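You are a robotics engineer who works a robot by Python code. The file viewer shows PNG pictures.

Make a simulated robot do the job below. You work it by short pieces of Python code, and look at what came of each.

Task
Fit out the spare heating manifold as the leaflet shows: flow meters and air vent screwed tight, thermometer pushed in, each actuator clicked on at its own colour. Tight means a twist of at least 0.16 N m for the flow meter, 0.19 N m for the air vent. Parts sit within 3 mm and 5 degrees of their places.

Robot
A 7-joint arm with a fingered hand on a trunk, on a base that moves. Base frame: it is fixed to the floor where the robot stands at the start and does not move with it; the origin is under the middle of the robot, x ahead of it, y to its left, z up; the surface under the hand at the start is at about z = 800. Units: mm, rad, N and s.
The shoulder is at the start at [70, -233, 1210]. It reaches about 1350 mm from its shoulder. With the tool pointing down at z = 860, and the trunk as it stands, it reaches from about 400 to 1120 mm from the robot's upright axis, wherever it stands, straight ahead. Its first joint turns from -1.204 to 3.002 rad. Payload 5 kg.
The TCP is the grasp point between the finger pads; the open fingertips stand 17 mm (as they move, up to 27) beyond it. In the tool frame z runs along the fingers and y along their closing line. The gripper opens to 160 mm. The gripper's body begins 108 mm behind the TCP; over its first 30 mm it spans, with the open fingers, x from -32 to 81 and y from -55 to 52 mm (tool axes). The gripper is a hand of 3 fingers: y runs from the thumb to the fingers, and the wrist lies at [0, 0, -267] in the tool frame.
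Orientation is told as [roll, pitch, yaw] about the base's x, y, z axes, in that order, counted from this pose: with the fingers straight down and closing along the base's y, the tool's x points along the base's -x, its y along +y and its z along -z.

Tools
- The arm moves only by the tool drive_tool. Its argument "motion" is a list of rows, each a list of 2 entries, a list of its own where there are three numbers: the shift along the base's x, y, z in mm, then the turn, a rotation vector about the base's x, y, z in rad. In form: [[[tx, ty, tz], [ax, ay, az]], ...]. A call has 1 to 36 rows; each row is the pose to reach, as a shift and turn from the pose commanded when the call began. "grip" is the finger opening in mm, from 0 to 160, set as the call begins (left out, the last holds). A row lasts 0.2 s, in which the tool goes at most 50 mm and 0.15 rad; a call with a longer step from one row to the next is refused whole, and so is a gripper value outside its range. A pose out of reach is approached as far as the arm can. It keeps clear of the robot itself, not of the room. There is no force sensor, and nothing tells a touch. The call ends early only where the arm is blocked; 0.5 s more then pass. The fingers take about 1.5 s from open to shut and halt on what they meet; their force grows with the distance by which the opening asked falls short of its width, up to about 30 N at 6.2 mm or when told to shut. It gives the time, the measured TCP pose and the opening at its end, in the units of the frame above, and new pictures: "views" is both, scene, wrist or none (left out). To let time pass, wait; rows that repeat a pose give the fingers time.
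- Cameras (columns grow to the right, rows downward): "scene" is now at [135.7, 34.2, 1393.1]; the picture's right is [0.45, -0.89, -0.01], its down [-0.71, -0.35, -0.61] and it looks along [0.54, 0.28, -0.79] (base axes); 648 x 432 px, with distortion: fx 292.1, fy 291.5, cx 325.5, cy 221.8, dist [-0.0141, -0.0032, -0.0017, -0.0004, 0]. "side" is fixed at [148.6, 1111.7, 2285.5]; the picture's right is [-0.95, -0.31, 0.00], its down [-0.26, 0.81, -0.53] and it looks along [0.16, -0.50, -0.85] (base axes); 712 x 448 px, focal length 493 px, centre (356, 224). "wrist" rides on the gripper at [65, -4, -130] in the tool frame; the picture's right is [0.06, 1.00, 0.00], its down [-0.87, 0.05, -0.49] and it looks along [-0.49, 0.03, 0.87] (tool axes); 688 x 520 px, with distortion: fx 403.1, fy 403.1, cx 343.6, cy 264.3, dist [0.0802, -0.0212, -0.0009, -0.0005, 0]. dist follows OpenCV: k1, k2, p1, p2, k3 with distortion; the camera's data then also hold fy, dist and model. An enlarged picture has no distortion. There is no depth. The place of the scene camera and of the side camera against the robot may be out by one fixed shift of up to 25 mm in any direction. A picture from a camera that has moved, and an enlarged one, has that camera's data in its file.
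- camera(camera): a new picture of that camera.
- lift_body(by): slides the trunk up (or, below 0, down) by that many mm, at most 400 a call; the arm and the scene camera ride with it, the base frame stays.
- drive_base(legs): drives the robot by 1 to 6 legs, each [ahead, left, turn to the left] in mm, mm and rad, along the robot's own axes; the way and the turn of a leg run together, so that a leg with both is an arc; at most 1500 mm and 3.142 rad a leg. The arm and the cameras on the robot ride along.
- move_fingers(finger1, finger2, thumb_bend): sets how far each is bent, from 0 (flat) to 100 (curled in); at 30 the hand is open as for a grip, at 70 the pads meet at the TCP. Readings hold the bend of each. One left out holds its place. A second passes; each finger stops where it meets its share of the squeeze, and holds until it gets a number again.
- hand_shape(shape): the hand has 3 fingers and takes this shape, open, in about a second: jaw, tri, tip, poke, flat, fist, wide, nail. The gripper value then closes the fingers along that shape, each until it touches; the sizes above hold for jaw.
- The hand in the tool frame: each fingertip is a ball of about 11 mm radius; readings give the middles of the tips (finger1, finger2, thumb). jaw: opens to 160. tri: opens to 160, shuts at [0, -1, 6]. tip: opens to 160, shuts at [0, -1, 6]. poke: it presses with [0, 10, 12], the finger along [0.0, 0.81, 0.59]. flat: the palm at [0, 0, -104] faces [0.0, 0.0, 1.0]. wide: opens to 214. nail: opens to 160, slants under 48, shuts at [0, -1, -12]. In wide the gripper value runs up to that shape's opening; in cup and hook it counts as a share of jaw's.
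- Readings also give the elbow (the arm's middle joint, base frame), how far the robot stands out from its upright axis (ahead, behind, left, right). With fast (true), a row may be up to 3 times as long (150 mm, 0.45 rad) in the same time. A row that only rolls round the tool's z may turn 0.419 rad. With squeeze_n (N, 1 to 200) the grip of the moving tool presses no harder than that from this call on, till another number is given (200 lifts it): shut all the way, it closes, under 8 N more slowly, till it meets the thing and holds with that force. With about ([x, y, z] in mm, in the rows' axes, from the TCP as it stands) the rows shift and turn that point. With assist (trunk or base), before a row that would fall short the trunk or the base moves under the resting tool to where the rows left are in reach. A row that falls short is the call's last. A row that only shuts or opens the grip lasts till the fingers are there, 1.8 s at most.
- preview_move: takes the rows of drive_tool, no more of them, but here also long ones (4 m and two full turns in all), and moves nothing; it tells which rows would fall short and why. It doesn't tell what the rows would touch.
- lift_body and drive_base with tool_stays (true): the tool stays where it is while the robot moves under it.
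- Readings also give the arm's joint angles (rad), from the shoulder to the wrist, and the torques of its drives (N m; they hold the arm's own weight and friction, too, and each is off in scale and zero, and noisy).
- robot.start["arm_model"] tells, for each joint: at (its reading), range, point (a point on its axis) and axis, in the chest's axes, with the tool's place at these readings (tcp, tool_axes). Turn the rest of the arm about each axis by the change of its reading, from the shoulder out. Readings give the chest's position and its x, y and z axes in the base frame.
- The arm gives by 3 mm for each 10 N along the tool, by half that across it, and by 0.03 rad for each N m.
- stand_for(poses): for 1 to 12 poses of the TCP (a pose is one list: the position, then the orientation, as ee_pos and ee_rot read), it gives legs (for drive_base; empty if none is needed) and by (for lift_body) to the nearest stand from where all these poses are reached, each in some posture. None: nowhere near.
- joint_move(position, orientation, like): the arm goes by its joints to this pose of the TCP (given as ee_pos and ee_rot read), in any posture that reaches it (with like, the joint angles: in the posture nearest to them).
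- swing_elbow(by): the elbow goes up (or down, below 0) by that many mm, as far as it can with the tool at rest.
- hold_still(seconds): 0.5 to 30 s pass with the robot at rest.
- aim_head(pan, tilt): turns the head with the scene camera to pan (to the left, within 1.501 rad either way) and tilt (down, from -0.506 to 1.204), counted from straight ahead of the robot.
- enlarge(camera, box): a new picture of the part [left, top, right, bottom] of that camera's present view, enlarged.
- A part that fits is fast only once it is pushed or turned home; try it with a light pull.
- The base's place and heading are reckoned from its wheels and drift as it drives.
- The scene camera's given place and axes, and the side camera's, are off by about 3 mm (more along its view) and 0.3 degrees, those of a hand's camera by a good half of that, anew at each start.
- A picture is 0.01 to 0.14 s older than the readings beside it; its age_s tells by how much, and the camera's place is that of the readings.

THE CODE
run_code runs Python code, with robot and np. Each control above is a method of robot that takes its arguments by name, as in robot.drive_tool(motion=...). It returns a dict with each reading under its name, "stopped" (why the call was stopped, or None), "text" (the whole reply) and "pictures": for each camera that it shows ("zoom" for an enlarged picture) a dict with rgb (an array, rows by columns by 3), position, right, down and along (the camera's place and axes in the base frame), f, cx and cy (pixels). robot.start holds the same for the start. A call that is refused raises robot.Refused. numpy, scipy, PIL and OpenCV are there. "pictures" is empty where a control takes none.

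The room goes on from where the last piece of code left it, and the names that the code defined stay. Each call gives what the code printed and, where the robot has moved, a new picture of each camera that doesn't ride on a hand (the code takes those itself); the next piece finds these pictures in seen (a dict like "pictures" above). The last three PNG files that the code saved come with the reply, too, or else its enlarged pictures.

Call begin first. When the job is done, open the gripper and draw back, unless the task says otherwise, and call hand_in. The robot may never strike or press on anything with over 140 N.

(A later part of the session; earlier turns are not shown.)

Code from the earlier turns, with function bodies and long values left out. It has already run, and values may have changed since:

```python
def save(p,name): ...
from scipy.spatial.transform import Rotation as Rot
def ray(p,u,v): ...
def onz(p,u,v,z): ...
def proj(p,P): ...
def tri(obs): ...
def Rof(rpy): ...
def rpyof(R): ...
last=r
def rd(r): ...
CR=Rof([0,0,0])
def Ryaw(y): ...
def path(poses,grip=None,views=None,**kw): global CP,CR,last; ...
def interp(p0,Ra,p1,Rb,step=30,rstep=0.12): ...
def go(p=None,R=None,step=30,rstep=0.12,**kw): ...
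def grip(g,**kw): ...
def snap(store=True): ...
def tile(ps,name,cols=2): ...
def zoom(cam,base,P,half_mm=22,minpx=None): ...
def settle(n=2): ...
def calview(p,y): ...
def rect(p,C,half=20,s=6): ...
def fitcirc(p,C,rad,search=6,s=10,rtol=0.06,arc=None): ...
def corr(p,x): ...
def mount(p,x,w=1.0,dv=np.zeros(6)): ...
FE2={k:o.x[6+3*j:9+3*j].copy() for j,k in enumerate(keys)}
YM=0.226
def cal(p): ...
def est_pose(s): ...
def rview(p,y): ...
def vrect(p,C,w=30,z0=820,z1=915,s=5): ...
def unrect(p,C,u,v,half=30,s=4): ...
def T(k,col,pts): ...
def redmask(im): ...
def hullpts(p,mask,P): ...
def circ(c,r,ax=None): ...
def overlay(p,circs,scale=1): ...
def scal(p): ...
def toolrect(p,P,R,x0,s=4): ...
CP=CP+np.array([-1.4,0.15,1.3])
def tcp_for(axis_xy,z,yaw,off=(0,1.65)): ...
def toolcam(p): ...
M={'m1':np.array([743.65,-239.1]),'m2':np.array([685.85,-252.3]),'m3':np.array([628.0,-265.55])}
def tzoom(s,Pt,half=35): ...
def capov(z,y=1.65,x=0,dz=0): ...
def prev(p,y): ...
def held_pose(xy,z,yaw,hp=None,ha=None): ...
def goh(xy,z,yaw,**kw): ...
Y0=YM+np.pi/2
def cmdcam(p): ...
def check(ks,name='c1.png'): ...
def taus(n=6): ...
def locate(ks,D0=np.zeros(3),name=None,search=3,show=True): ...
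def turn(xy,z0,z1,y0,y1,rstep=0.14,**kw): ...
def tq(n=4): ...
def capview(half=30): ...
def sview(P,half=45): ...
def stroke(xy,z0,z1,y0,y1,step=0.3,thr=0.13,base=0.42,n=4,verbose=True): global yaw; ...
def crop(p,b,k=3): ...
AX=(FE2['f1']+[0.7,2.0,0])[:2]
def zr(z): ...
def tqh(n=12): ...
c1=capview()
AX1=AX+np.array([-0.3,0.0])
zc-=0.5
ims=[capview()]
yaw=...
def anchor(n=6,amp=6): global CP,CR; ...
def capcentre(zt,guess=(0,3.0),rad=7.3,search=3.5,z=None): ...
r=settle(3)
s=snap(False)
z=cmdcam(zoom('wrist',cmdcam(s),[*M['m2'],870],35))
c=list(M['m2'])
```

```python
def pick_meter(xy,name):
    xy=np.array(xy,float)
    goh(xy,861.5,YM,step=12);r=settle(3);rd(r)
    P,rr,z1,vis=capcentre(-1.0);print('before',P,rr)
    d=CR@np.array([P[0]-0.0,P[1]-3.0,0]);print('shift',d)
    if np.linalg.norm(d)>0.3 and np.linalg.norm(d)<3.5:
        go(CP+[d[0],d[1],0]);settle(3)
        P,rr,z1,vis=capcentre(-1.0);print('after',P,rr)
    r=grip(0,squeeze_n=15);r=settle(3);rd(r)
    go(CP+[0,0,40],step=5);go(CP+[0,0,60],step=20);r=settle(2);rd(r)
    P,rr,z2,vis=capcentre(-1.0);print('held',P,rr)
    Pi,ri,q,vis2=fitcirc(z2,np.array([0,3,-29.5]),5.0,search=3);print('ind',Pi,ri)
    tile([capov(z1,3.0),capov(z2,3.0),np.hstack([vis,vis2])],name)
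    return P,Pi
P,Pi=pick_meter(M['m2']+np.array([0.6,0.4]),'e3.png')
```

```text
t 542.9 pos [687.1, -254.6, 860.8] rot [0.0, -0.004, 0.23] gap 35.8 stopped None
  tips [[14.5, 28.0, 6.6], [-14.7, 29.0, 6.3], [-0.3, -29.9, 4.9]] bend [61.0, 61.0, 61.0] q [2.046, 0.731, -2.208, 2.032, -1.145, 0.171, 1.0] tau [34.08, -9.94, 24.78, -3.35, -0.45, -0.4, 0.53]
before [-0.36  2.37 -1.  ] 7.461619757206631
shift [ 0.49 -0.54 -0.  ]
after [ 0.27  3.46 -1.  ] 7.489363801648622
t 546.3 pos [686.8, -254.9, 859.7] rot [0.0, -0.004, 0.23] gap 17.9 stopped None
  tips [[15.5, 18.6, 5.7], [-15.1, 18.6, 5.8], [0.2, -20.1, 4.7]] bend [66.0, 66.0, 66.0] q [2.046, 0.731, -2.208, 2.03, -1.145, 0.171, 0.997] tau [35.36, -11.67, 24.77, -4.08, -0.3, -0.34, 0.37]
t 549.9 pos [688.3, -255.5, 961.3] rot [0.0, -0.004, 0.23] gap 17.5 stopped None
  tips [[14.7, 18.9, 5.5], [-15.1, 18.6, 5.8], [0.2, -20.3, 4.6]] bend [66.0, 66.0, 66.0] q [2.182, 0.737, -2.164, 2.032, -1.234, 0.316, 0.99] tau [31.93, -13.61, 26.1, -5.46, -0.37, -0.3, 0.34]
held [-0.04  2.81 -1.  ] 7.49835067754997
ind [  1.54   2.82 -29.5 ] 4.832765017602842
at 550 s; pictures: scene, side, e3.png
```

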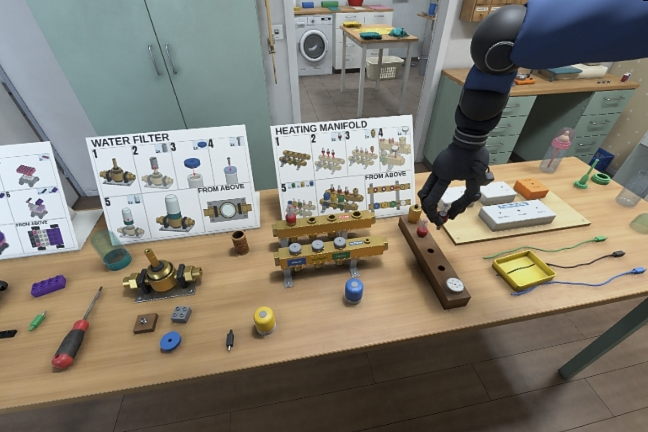

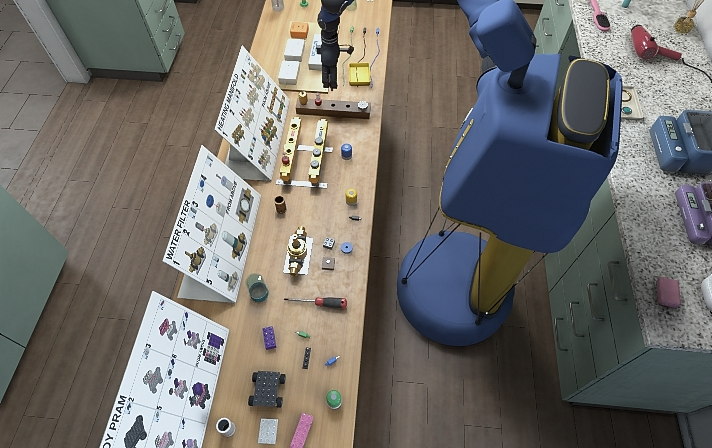

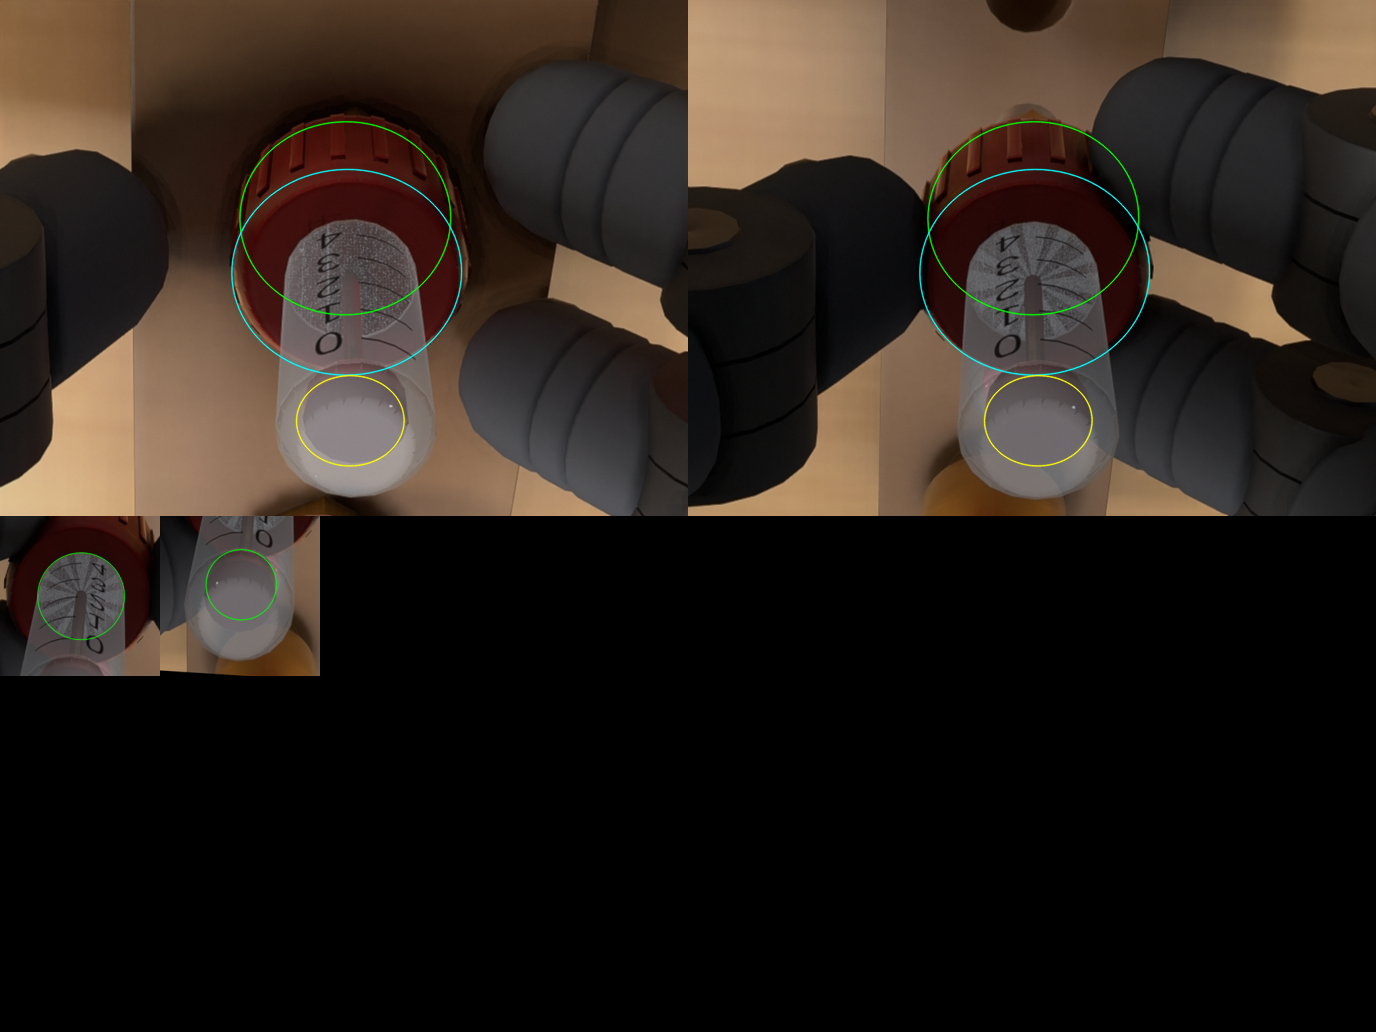

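```python
HP=np.array([0,2.85,0.]);HA=np.array([0,-0.006,1.])
go(CP+[0,0,55])
goh(FE2['f3'],1015,Y0)
goh(FE2['f3']+[1,1.5,0],948,Y0,step=15);r=settle(3);rd(r)
D,s=locate(['fv','f3','v3','th'],[1,1.5,0],'e4.png')
```

```text
t 556.0 pos [757.7, 11.7, 945.8] rot [0.005, -0.002, 1.795] gap 18.5 stopped None
  tips [[14.7, 18.9, 5.5], [-15.1, 18.6, 5.8], [0.2, -20.3, 4.6]] bend [66.0, 67.0, 65.0] q [2.117, 0.236, -2.155, 1.752, -1.044, 0.445, -0.319] tau [39.15, 2.02, 22.83, -7.54, -0.36, -0.5, 0.38]
  D [ 1.93 -0.46  1.26] dyaw -0.0001 res [ 0.27 -0.49  0.07  0.96 -0.71 -0.58 -0.05 -0.01] [('fv', 11.35), ('f3', 9.44), ('v3', 1.8), ('th', 4.51)]
at 556 s; pictures: scene, side, e4.png
```

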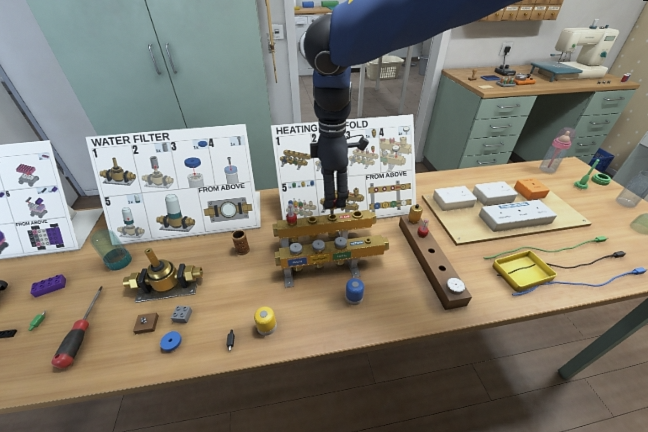

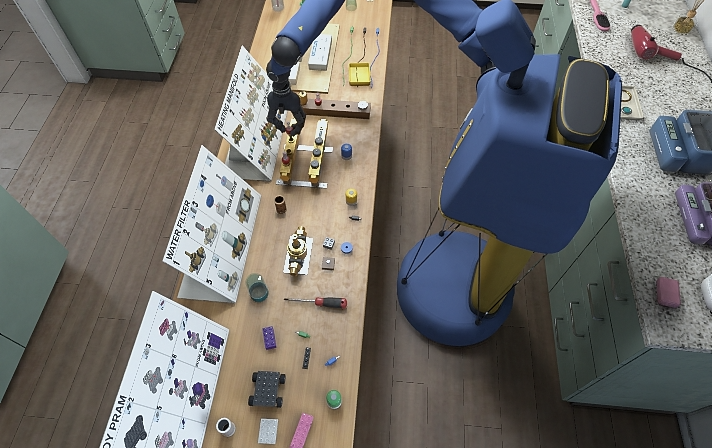

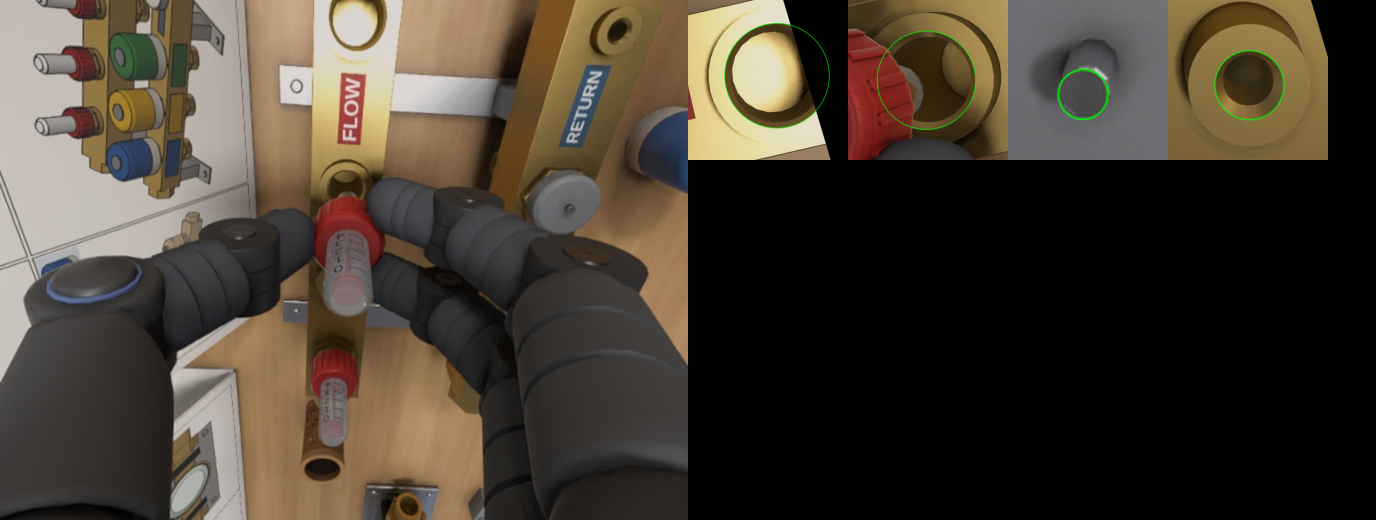

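```python
D1=D.copy()
for zz in [932,920,917,915.5,914]:
    goh(FE2['f3']+D1,zz,Y0,step=4); r=settle(2)
    print(zz,r['ee_pos'],r['finger_gap'],tq(4))
    D,s=locate(['fv','v3','th'],D1)
    if zz>=920: D1=D.copy()
    elif D[2]-D1[2]<-1.0: break
tile([s,capview()],'e5.png')
```

```text
932 [758.1, 10.2, 931.7] 18.5 [39.32  2.01 23.2  -6.99 -0.29 -0.35  0.39]
  D [ 2.42  0.02 -0.49] dyaw 0.0001 res [-0.09  0.12 -0.53 -0.28  0.34  0.02] [('fv', 11.17), ('v3', 1.76), ('th', 4.45)]
920 [759.0, 10.9, 921.0] 18.5 [39.65  2.23 23.46 -7.35 -0.37 -0.33  0.35]
  D [ 1.99  0.77 -1.08] dyaw 0.0005 res [ 0.1   0.17 -0.92  0.2   0.24 -0.28] [('fv', 11.24), ('v3', 1.68), ('th', 4.47)]
917 [758.6, 12.6, 917.1] 18.3 [40.03  1.84 23.4  -7.17 -0.41 -0.33  0.4 ]
  D [ 1.67 -0.04 -0.94] dyaw 0.0005 res [ 0.21  0.19 -1.04  0.51  0.16 -0.45] [('fv', 11.3), ('v3', 1.64), ('th', 4.5)]
915.5 [758.6, 12.0, 916.1] 18.3 [39.59  1.76 22.75 -7.32 -0.6  -0.41  0.4 ]
  D [ 2.    0.59 -1.56] dyaw 0.0005 res [ 0.15  0.19 -1.04  0.35  0.21 -0.37] [('fv', 11.25), ('v3', 1.66), ('th', 4.48)]
914 [759.0, 10.7, 914.4] 18.4 [39.08  2.04 23.09 -6.81 -0.37 -0.51  0.43]
  D [ 2.34  0.4  -1.03] dyaw 0.0006 res [ 0.08  0.13 -0.7   0.1   0.22 -0.19] [('fv', 11.28), ('v3', 1.73), ('th', 4.48)]
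at 569 s; pictures: scene, side, e5.png
```

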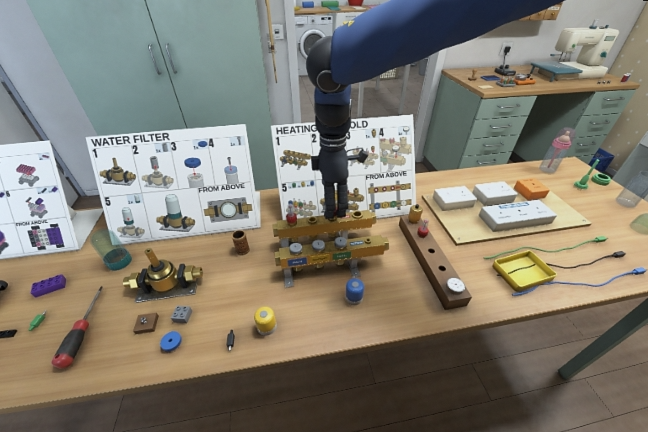

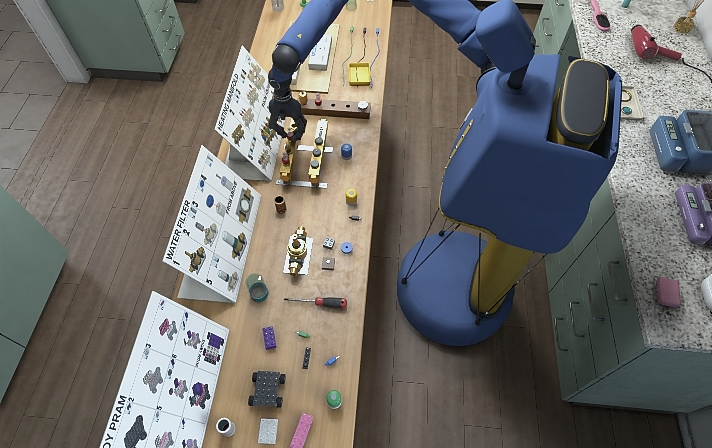

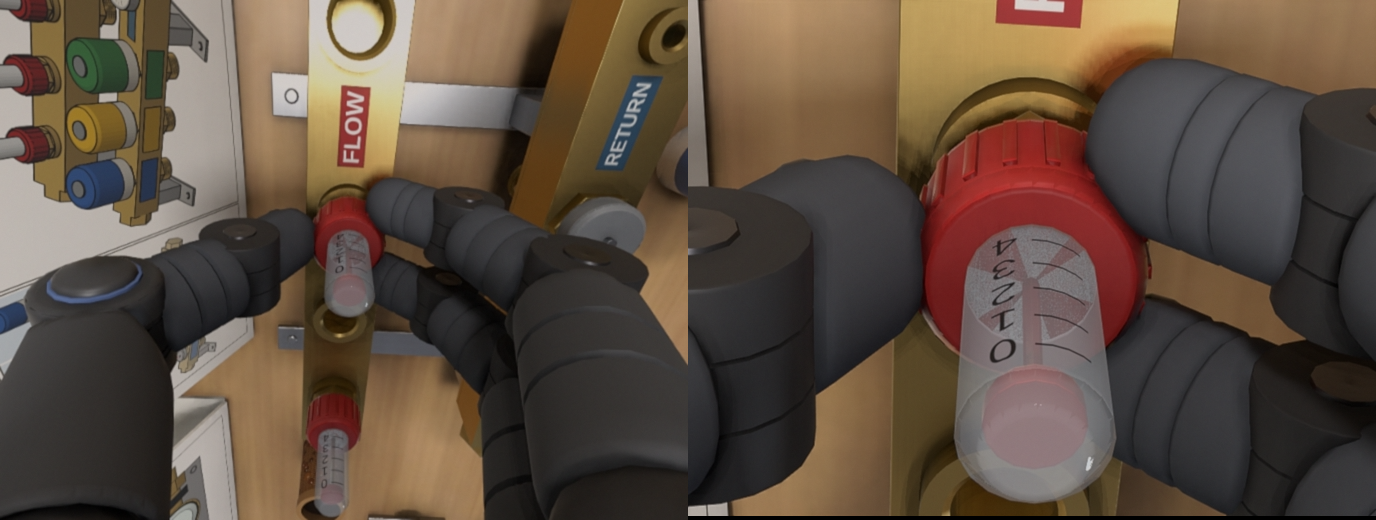

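```python
AX=(FE2['f3']+[2.0,0.4,0])[:2]
goh(AX,912.5,Y0,step=4);r=settle(2);print(tq(5))
D,s=locate(['fv','v3','th'],D1)
yaw=Y0
stroke(AX,912.5,912.0,Y0,-1.1,step=0.75)
TOT=Y0+1.1
def regrip(y_from,y_to,z,foot,sq=15,rad=7.45,gap=38,centre=True):
    global AX,yaw,HP,HA
    zc=held_z()
    grip(gap)
    HP=np.array([0,3.0,0.]);HA=np.array([0,0,1.])
    turn(AX,zc,z,y_from,y_to,rstep=0.3 if abs(y_from-y_to)>1.6 else 0.2);yaw=y_to;r=settle(2)
    if centre:
        P,rr,zz,vis=capcentre(CP[2]+0.7-foot,rad=rad)
        d=(CR@np.array([P[0],P[1]-3.0,0]))[:2];print(' regrip: seen',P,round(rr,2),'shift',d,'pos err',np.array(r['ee_pos'])-CP)
        if np.linalg.norm(d)<3 and abs(rr-rad)<0.35:
            if np.linalg.norm(d)>0.7: AX=AX+0.6*d;turn(AX,z,z,yaw,yaw)
        else: print(' !! odd fit')
    grip(0,squeeze_n=sq);r=settle(1)
    return r['finger_gap']
def held_z(): return float((CP+CR@HP)[2])
g=regrip(yaw,3.9,913,911.7+4-TOT/6.283);print(g)
c0=capview()
stroke(AX,913,911.8,3.9,-1.1,step=1.0);TOT+=5.0
tile([c0,capview()],'e6.png')
```

```text
[38.25  0.75 21.94 -6.65 -0.31 -0.36  0.4 ]
  D [ 2.28  0.06 -2.17] dyaw 0.0013 res [ 0.13  0.12 -0.86  0.31  0.2  -0.27] [('fv', 11.18), ('v3', 1.67), ('th', 4.46)]
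1.07 [759.1, 9.5, 914.6] -0.001 18.4 [37.27  2.   20.46 -4.29 -2.45  0.48  0.47]
0.35 [757.6, 8.5, 912.5] 0.002 18.4 [37.8  -0.6  22.69 -5.   -0.81 -0.23  0.45]
-0.38 [755.3, 8.4, 913.6] 0.002 17.8 [38.16  0.02 22.92 -4.9  -0.97 -0.33  0.41]
-1.1 [753.7, 8.7, 912.9] -0.001 17.8 [37.31 -1.82 24.14 -3.73  0.06  0.4   0.39]
 regrip: seen [-0.57  2.33 -1.54] 7.52 shift [-0.87  0.09] pos err [ 0.03 -1.67  0.  ]
16.4
2.9 [756.3, 14.4, 911.4] 0.002 16.4 [40.48  2.85 24.04 -6.15 -1.5  -0.16  0.41]
1.9 [757.4, 12.4, 911.0] 0.001 16.4 [40.81 -0.3  27.43 -4.2  -0.81  0.46  0.45]
0.9 [757.9, 8.8, 910.3] -0.002 16.4 [41.27  1.49 26.38 -5.46 -1.77 -0.06  0.4 ]
-0.1 [755.6, 7.1, 910.5] 0.0 16.5 [41.99  0.31 28.38 -4.9  -1.02  0.42  0.42]
-1.1 [752.5, 9.4, 909.6] 0.002 16.5 [41.51 -1.28 30.02 -5.09  0.96 -0.2   0.41]
at 607 s; pictures: scene, side, e6.png
```

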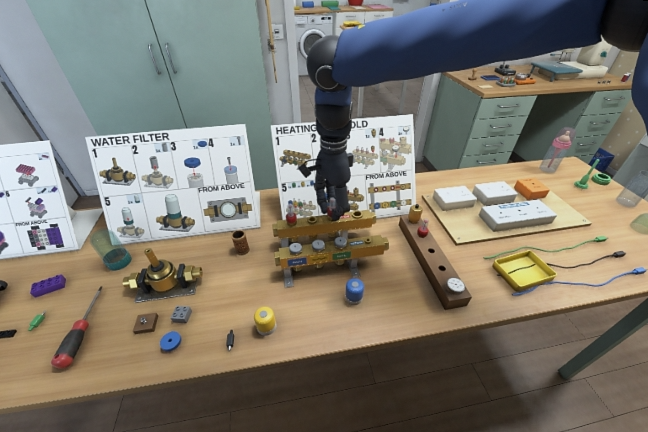

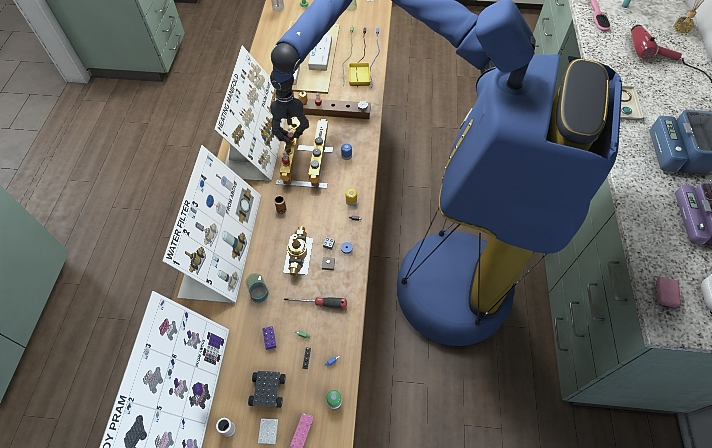

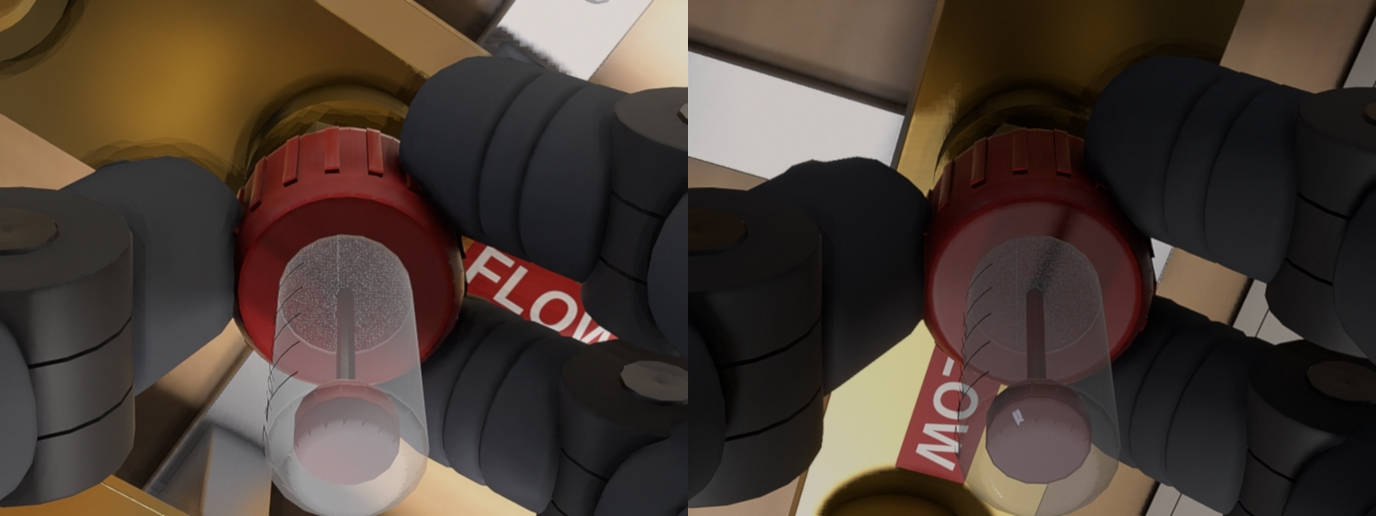

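```python
for k in range(4):
    rem=max(0,4-TOT/6.283)
    z=910.5+rem
    g=regrip(yaw,3.9,z,911.7+rem)
    st=1.0 if TOT<18.5 else 0.3
    hit=stroke(AX,z,z-1.0,3.9,-1.1,step=st);TOT+=3.9-yaw
    print('TOT',TOT,hit)
    if hit: break
save(capview(),'e7.png')
```

```text
regrip: seen [-0.62  3.7  -0.5 ] 7.49 shift [ 0.03 -0.93] pos err [-0.95 -0.03  0.46]
2.9 [756.2, 12.2, 913.0] -0.006 16.4 [40.58  3.39 21.3  -7.58 -1.82 -1.23  0.36]
1.9 [758.8, 11.2, 912.5] -0.004 16.6 [40.73  3.3  23.46 -5.92 -2.24 -0.8   0.51]
0.9 [758.1, 8.3, 913.5] -0.003 16.8 [41.01  2.01 25.45 -4.14 -2.31  0.1   0.46]
-0.1 [755.6, 7.4, 911.9] -0.002 16.8 [40.72  0.61 25.7  -4.97 -1.67  0.23  0.4 ]
-1.1 [753.5, 8.7, 912.3] 0.002 16.3 [41.62  0.23 27.17 -5.85 -0.7  -0.36  0.45]
TOT 12.896796326794897 False
 regrip: seen [-0.45  3.   -0.5 ] 7.36 shift [-0.32 -0.31] pos err [-0.07  0.23  1.05]
2.9 [756.3, 13.5, 911.7] -0.003 16.6 [41.09  0.78 26.75 -5.92 -0.14 -0.28  0.41]
1.9 [758.4, 10.6, 911.7] -0.003 16.5 [41.72  2.49 24.54 -5.7  -2.17 -0.52  0.44]
0.9 [758.8, 9.0, 912.0] -0.002 16.9 [41.19  2.1  25.87 -5.65 -1.59 -0.35  0.4 ]
-0.1 [756.9, 6.1, 911.0] 0.001 17.4 [41.77  1.05 26.61 -6.08 -0.83 -0.65  0.45]
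-1.1 [753.4, 8.8, 910.8] 0.0 17.1 [41.62  0.43 26.98 -5.59 -0.79 -0.51  0.38]
TOT 17.8967963267949 False
 regrip: seen [ 0.61  2.66 -0.5 ] 7.47 shift [0.21 0.66] pos err [-1.67 -0.57 -0.15]
2.9 [754.7, 13.6, 910.1] -0.001 17.2 [41.68  2.41 24.53 -8.03 -0.49 -1.22  0.44]
1.9 [757.1, 11.8, 910.2] -0.005 17.1 [41.47  3.56 23.81 -6.01 -2.42 -0.7   0.38]
0.9 [758.9, 9.6, 911.9] -0.007 17.1 [41.65  3.79 23.89 -5.36 -3.77 -0.01  0.42]
-0.1 [756.3, 6.1, 910.0] -0.002 17.0 [40.99  0.95 25.27 -4.26 -2.    0.38  0.4 ]
-1.1 [752.9, 6.9, 910.7] 0.0 17.8 [39.65  0.46 25.88 -6.19 -0.27 -0.3   0.45]
TOT 22.8967963267949 False
 regrip: seen [ 0.4   2.87 -0.5 ] 7.46 shift [0.21 0.37] pos err [-0.77  0.23 -1.06]
3.61 [754.0, 12.9, 910.4] 0.001 15.6 [39.35  1.91 21.44 -6.88 -0.85 -0.45  0.42]
3.31 [754.9, 13.7, 912.0] -0.001 15.5 [39.59  3.33 21.27 -6.81 -1.63 -0.61  0.44]
3.02 [755.0, 12.9, 910.1] -0.004 15.4 [39.85  2.62 20.82 -5.85 -2.08 -0.29  0.4 ]
2.72 [756.8, 12.8, 909.6] -0.001 14.6 [40.56  3.25 22.32 -7.48 -1.77 -0.95  0.41]
2.43 [758.0, 12.1, 911.4] 0.002 14.8 [41.52  3.67 23.66 -6.12 -2.46 -0.39  0.44]
2.14 [757.9, 11.4, 909.9] 0.001 15.0 [40.05  2.79 22.29 -5.5  -2.63 -0.3   0.44]
1.84 [758.1, 12.1, 908.9] 0.001 15.0 [39.93  1.67 22.98 -5.51 -2.37 -0.4   0.55]
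1.55 [758.6, 10.3, 909.5] 0.001 14.6 [39.9   0.77 25.31 -4.49 -1.39  0.12  0.56]
TOT 25.249737503265486 True
at 706 s; pictures: scene, side, e7.png
```

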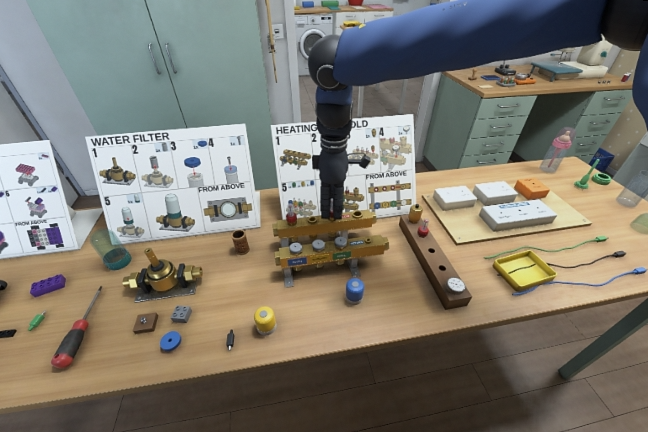

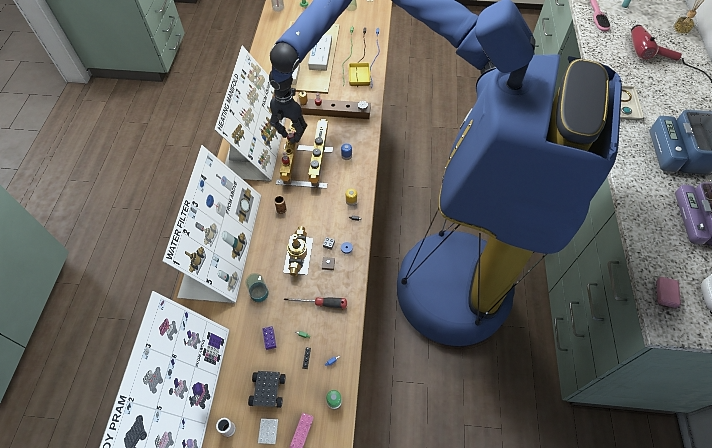

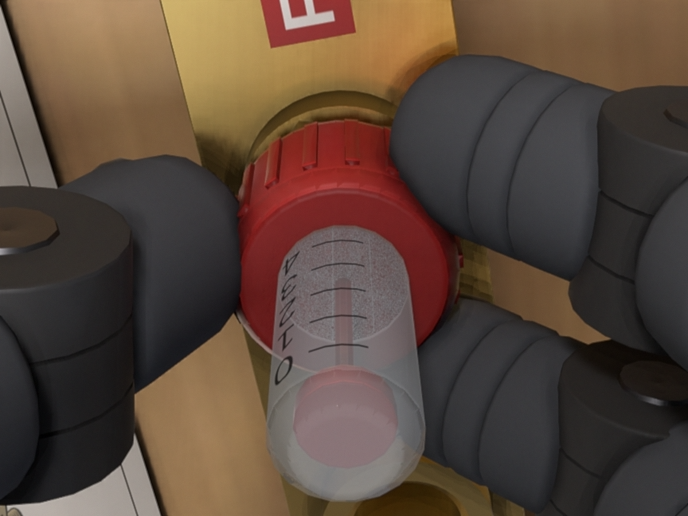

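```python
def snug(z,target=0.31,maxn=12,st=0.06):
    global yaw
    ims=[capview()]
    for k in range(maxn):
        turn(AX,z,z,yaw,yaw-st);yaw-=st
        t=tq(8);print(round(yaw,3),round(float(t[6]-0.42),3),last['finger_gap'],t)
        if t[6]-0.42>target: break
    print('final',tqh(12)[6]-0.42)
    ims.append(capview());return ims
regrip(yaw,2.1,910,911.7,sq=19)
ims=snug(910)
tile(ims,'e8.png')
```

```text
regrip: seen [-1.07  1.19 -1.  ] 7.5 shift [1.02 1.83] pos err [-0.83 -1.6  -0.5 ]
2.04 0.045 16.2 [41.52  3.1  25.43 -5.89 -1.91 -0.53  0.46]
1.98 0.2 16.0 [42.98  3.27 27.07 -6.   -1.77 -0.43  0.62]
1.92 0.18 16.0 [41.76  0.94 27.49 -5.71 -0.67 -0.26  0.6 ]
1.86 0.249 16.0 [43.2   0.65 29.38 -5.62 -0.26 -0.29  0.67]
1.8 0.266 16.0 [43.47  0.46 29.74 -5.91 -0.18 -0.29  0.69]
1.74 0.247 16.0 [43.05  0.51 30.31 -5.92  0.   -0.27  0.67]
1.68 0.3 16.0 [43.22  0.29 30.18 -5.75 -0.15 -0.32  0.72]
1.62 0.333 16.3 [43.12 -0.02 30.31 -5.86  0.18 -0.24  0.75]
final 0.30250000000000005
at 742 s; pictures: scene, side, e8.png
```

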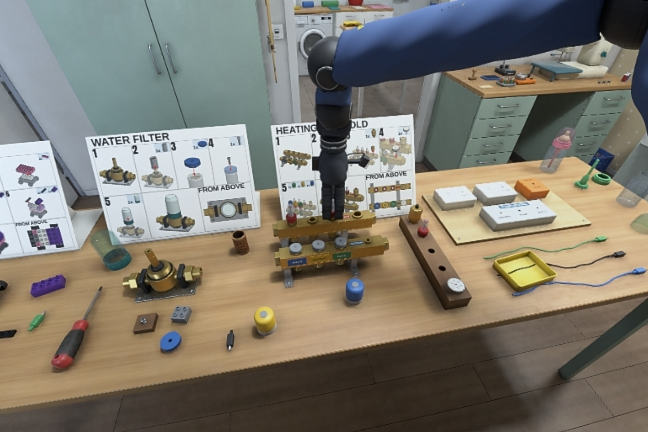

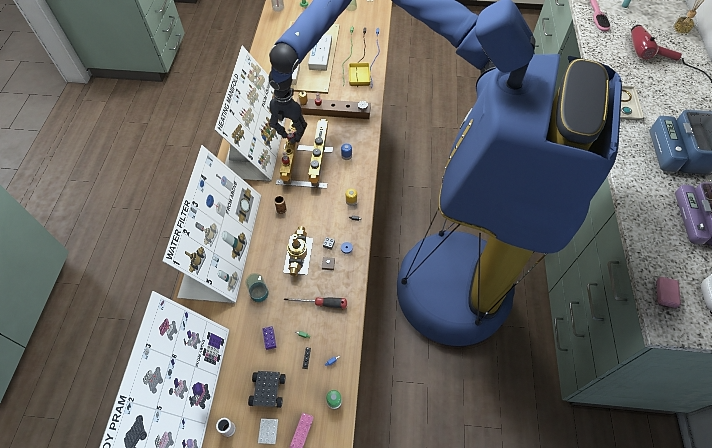

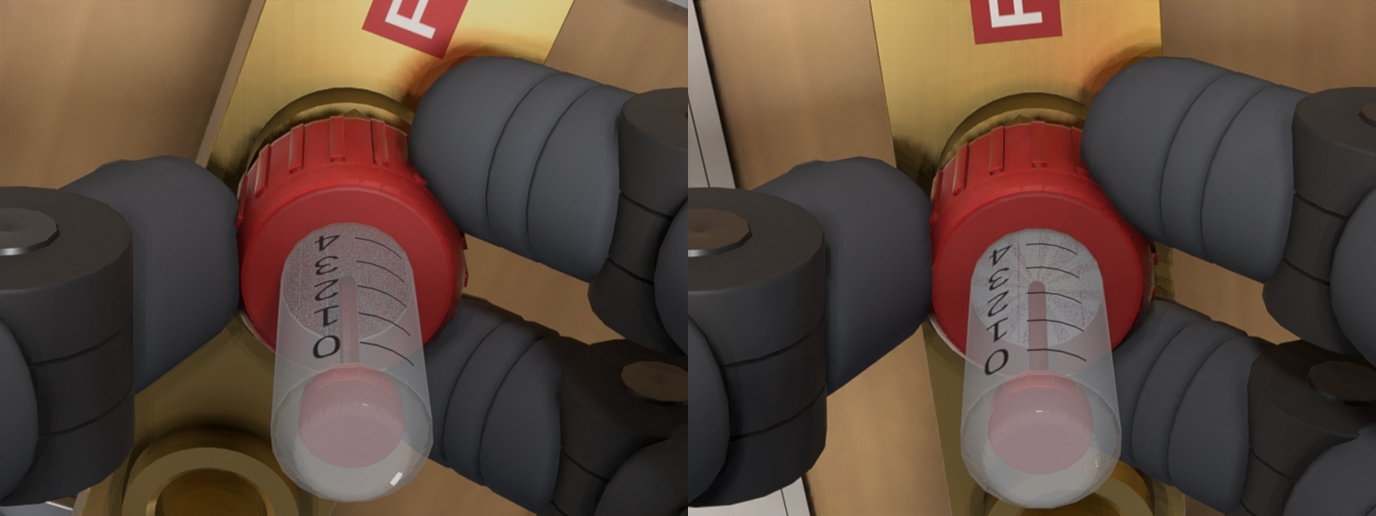

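```python
grip(38);settle(1);print('free',tq(8))
go(CP+[0,0,80],step=15)
anchor(4)
go([735,-100,1010],0.8)
goh(M['m1'],1000,YM)
goh(M['m1'],925,YM,grip=36);r=settle(3);rd(r);print(CP)
s=snap(False); z=cmdcam(zoom('wrist',cmdcam(s),[*M['m1'],870],35))
c=list(M['m1'])
tile([s,overlay(z,[circ(c+[846],13),circ(c+[861],13),circ(c+[891],5)])],'e9.png')
```

```text
free [40.61  0.16 26.52 -5.19 -0.31 -0.35  0.4 ]
anchor [ 0.05 -0.39  0.33] [0.87 0.46 0.49] [ 5.07 -1.25  2.  ]
t 757.5 pos [745.1, -241.3, 923.5] rot [0.0, 0.004, 0.219] gap 34.7 stopped None
  tips [[15.5, 27.6, 6.6], [-14.5, 29.3, 5.5], [-0.4, -30.1, 5.3]] bend [61.0, 61.0, 61.0] q [2.065, 0.677, -2.126, 1.887, -1.239, 0.286, 0.932] tau [35.89, -10.88, 26.93, -4.85, -0.5, -0.36, 0.48]
[ 744.32 -242.02  925.  ]
at 758 s; pictures: scene, side, e9.png
```

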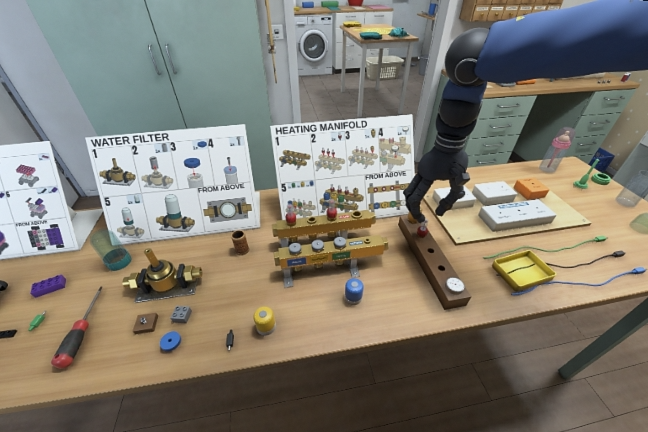

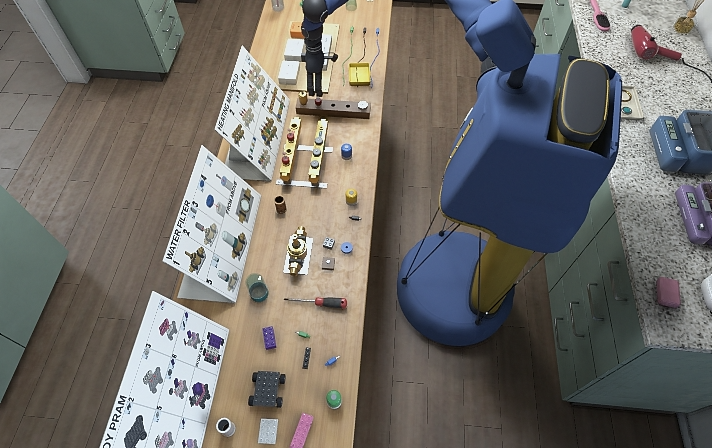

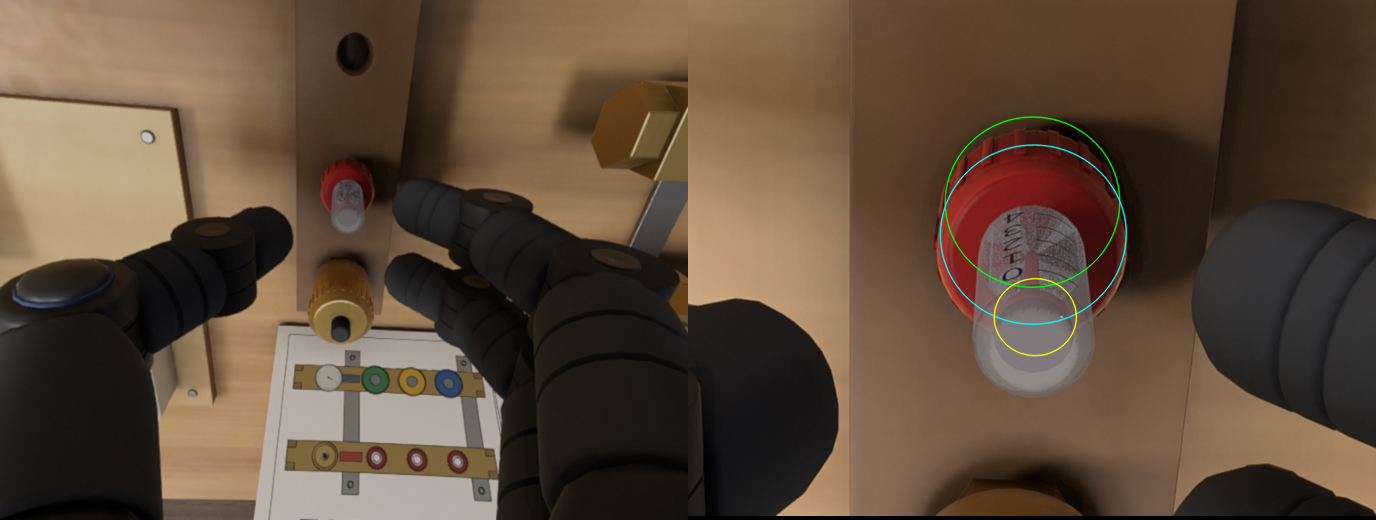

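```python
P,Pi=pick_meter(M['m1']+np.array([1.6,0.2]),'f1.png')
```

```text
t 759.8 pos [744.8, -241.7, 860.4] rot [0.0, 0.004, 0.219] gap 34.7 stopped None
  tips [[15.5, 27.6, 6.6], [-14.5, 29.3, 5.5], [-0.4, -30.1, 5.3]] bend [61.0, 61.0, 61.0] q [1.981, 0.672, -2.149, 1.876, -1.183, 0.209, 0.932] tau [36.22, -8.65, 25.65, -4.16, -0.35, -0.27, 0.43]
before [-0.22  3.5  -1.  ] 7.459231366602521
shift [ 0.1   0.54 -0.  ]
after [-0.03  3.5  -1.  ] 7.30306664781382
t 763.1 pos [744.8, -241.7, 860.3] rot [0.0, 0.004, 0.219] gap 16.6 stopped None
  tips [[15.0, 18.1, 6.3], [-14.9, 19.4, 6.0], [0.1, -18.6, 4.8]] bend [66.0, 66.0, 66.0] q [1.981, 0.672, -2.149, 1.876, -1.183, 0.208, 0.932] tau [38.08, -8.74, 25.97, -3.33, -0.42, -0.32, 0.42]
t 766.9 pos [745.0, -242.3, 960.0] rot [0.0, 0.004, 0.219] gap 16.6 stopped None
  tips [[15.0, 18.1, 6.3], [-14.9, 19.4, 6.0], [0.1, -18.6, 4.8]] bend [66.0, 66.0, 66.0] q [2.105, 0.675, -2.11, 1.878, -1.274, 0.332, 0.92] tau [34.29, -11.74, 26.47, -4.96, -0.26, -0.42, 0.37]
held [-0.9   3.04 -1.  ] 7.502322547437679
ind [ -0.69   3.36 -29.5 ] 4.889697257025004
at 767 s; pictures: scene, side, f1.png
```

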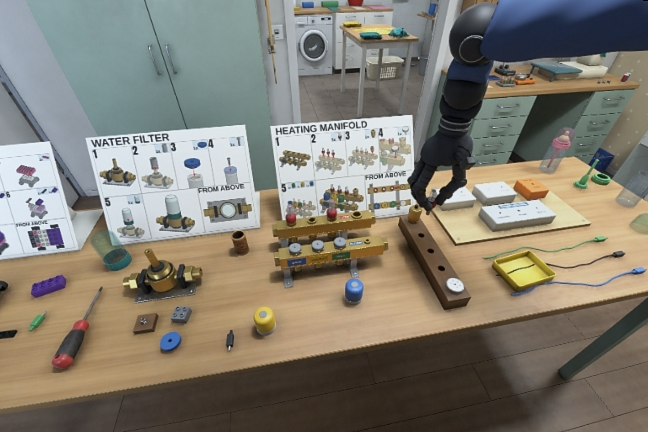

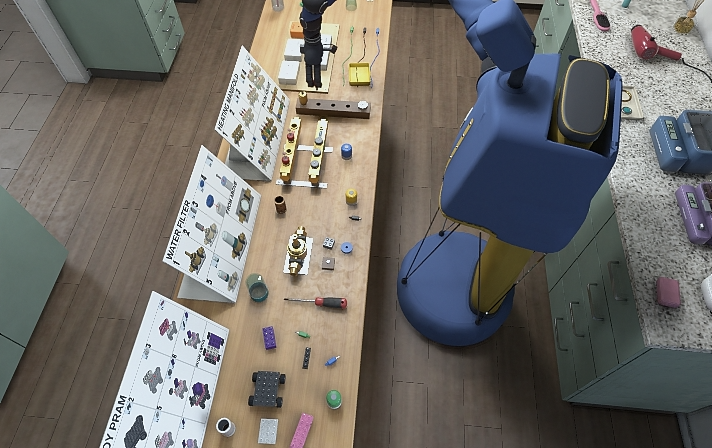

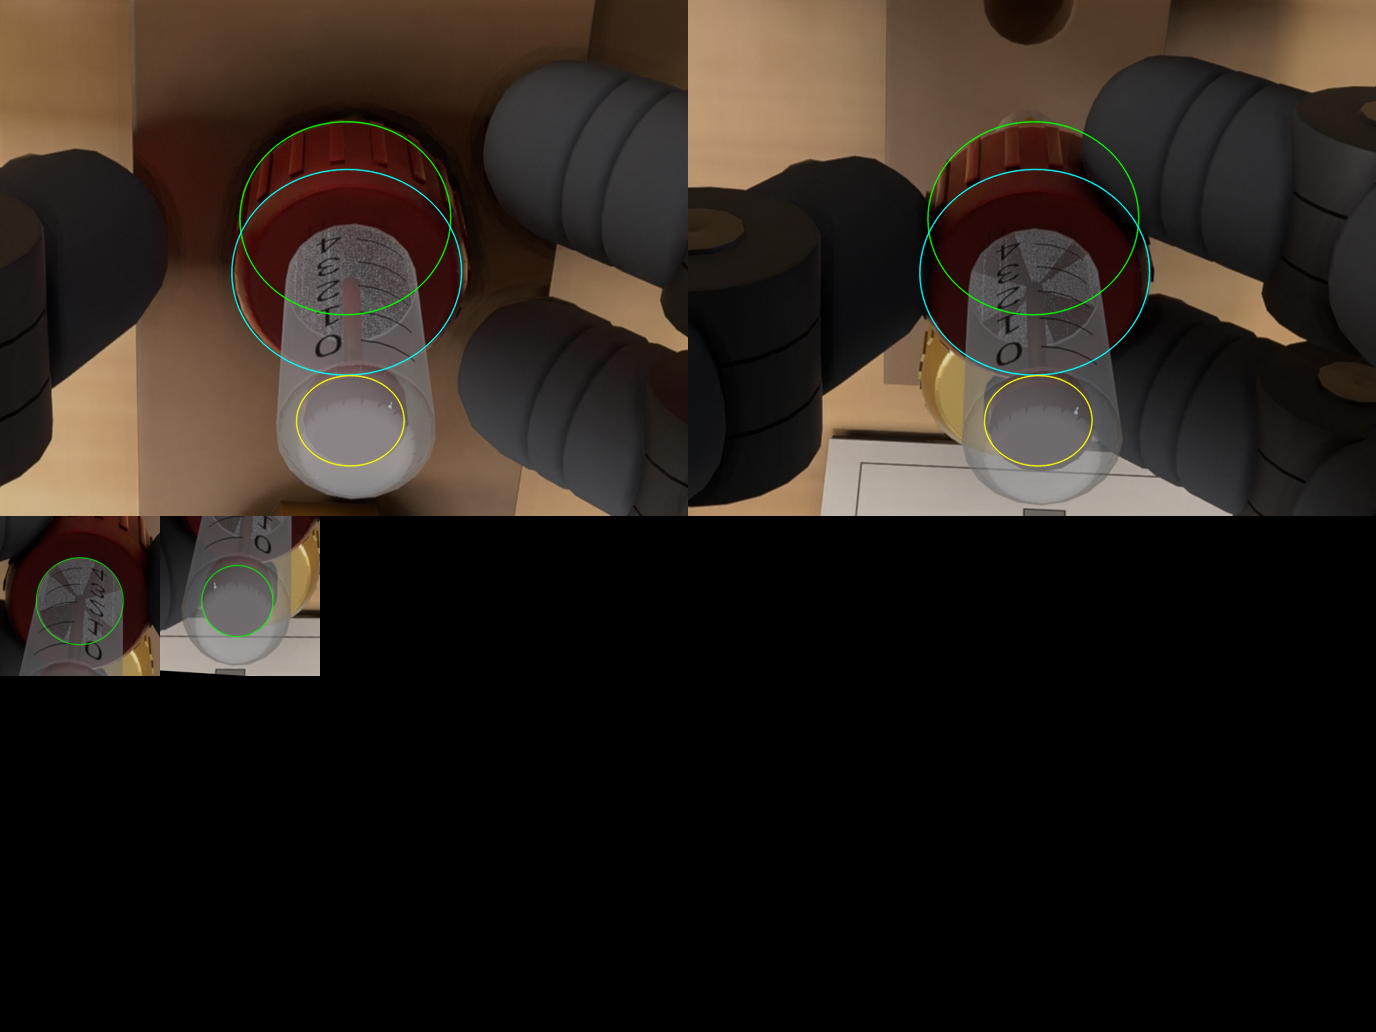

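```python
HP=np.array([-0.4,3.05,0.]);HA=np.array([0.005,-0.011,1.])
go(CP+[-10,0,55])
goh(FE2['f2'],1020,Y0)
goh(FE2['f2']+[1.5,1,0],975,Y0,step=15);r=settle(2)
D,s=locate(['f2','v2','v3'],[1.5,1,0])
goh(FE2['f2']+D,946,Y0,step=10);r=settle(3);rd(r)
D,s=locate(['f2','v2','v3'],D,'f2.png')
```

```text
D [ 0.48 -0.11  1.9 ] dyaw 0.004 res [ 0.09 -0.03 -0.98  0.04  0.62  0.  ] [('f2', 9.44), ('v2', 1.93), ('v3', 1.89)]
t 774.6 pos [746.1, 62.9, 944.9] rot [0.009, -0.006, 1.79] gap 16.6 stopped None
  tips [[15.0, 18.1, 6.3], [-14.9, 19.4, 6.0], [0.1, -18.6, 4.8]] bend [66.0, 66.0, 66.0] q [2.121, 0.159, -2.152, 1.733, -1.009, 0.466, -0.244] tau [39.99, 3.85, 22.29, -7.93, -0.48, -0.33, 0.35]
  D [1.23 1.62 1.58] dyaw 0.0024 res [ 0.06  0.05 -1.24 -0.1   0.89 -0.  ] [('f2', 9.33), ('v2', 1.77), ('v3', 1.74)]
at 775 s; pictures: scene, side, f2.png
```

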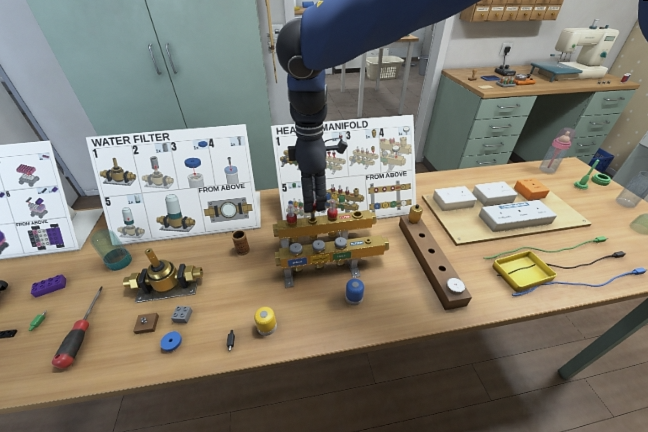

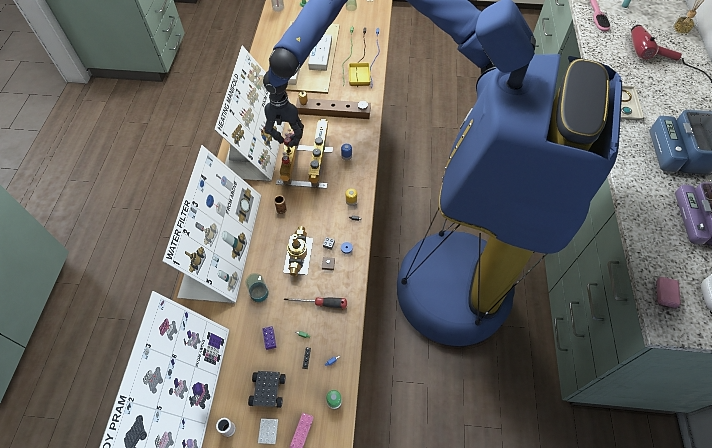

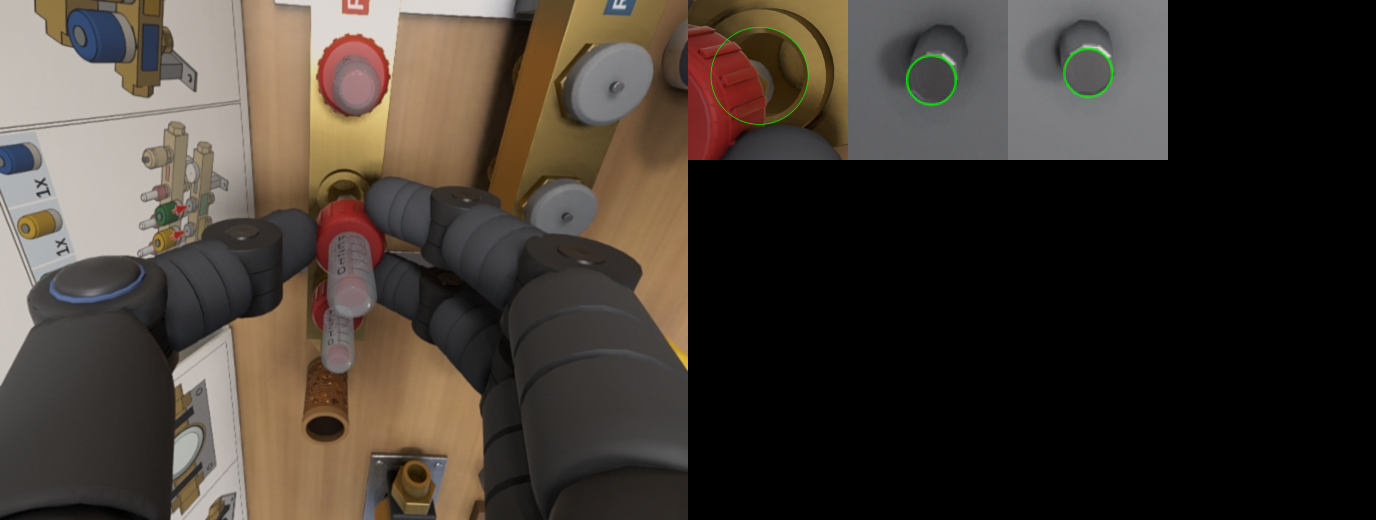

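```python
D1=D.copy()
for zz in [932,921,917,915,913.5]:
    goh(FE2['f2']+D1,zz,Y0,step=4); r=settle(2)
    print(zz,r['ee_pos'],r['finger_gap'],tq(4))
    D,s=locate(['v3','v2'],D1)
    if zz>=920: D1=(D+D1)/2
tile([s,capview()],'f3.png')
```

```text
932 [746.5, 65.4, 931.6] 16.6 [39.73  3.87 23.15 -7.48 -0.36 -0.4   0.38]
  D [1.73 1.06 0.6 ] dyaw 0.004 res [ 0.88  0.2  -0.88 -0.19] [('v3', 1.73), ('v2', 1.78)]
921 [746.1, 64.1, 919.7] 16.6 [39.27  3.62 23.06 -7.25 -0.3  -0.38  0.42]
  D [ 1.33  1.6  -0.9 ] dyaw 0.0027 res [ 0.62  0.12 -0.62 -0.1 ] [('v3', 1.73), ('v2', 1.75)]
917 [745.4, 64.5, 916.2] 16.6 [39.51  4.28 22.64 -6.91 -0.36 -0.32  0.34]
  D [ 2.34  1.35 -0.77] dyaw 0.0043 res [ 0.94  0.24 -0.94 -0.23] [('v3', 1.74), ('v2', 1.7)]
915 [746.2, 63.7, 914.3] 16.5 [38.46  2.88 22.8  -6.1  -0.37  0.3   0.4 ]
  D [ 1.73  1.41 -0.67] dyaw 0.0047 res [ 1.    0.26 -1.   -0.26] [('v3', 1.74), ('v2', 1.72)]
913.5 [746.4, 63.8, 913.9] 17.2 [36.66  2.59 20.93 -6.54 -0.16 -0.17  0.42]
  D [ 1.48  1.34 -1.9 ] dyaw 0.0047 res [ 1.02  0.21 -1.02 -0.19] [('v3', 1.73), ('v2', 1.69)]
at 787 s; pictures: scene, side, f3.png
```

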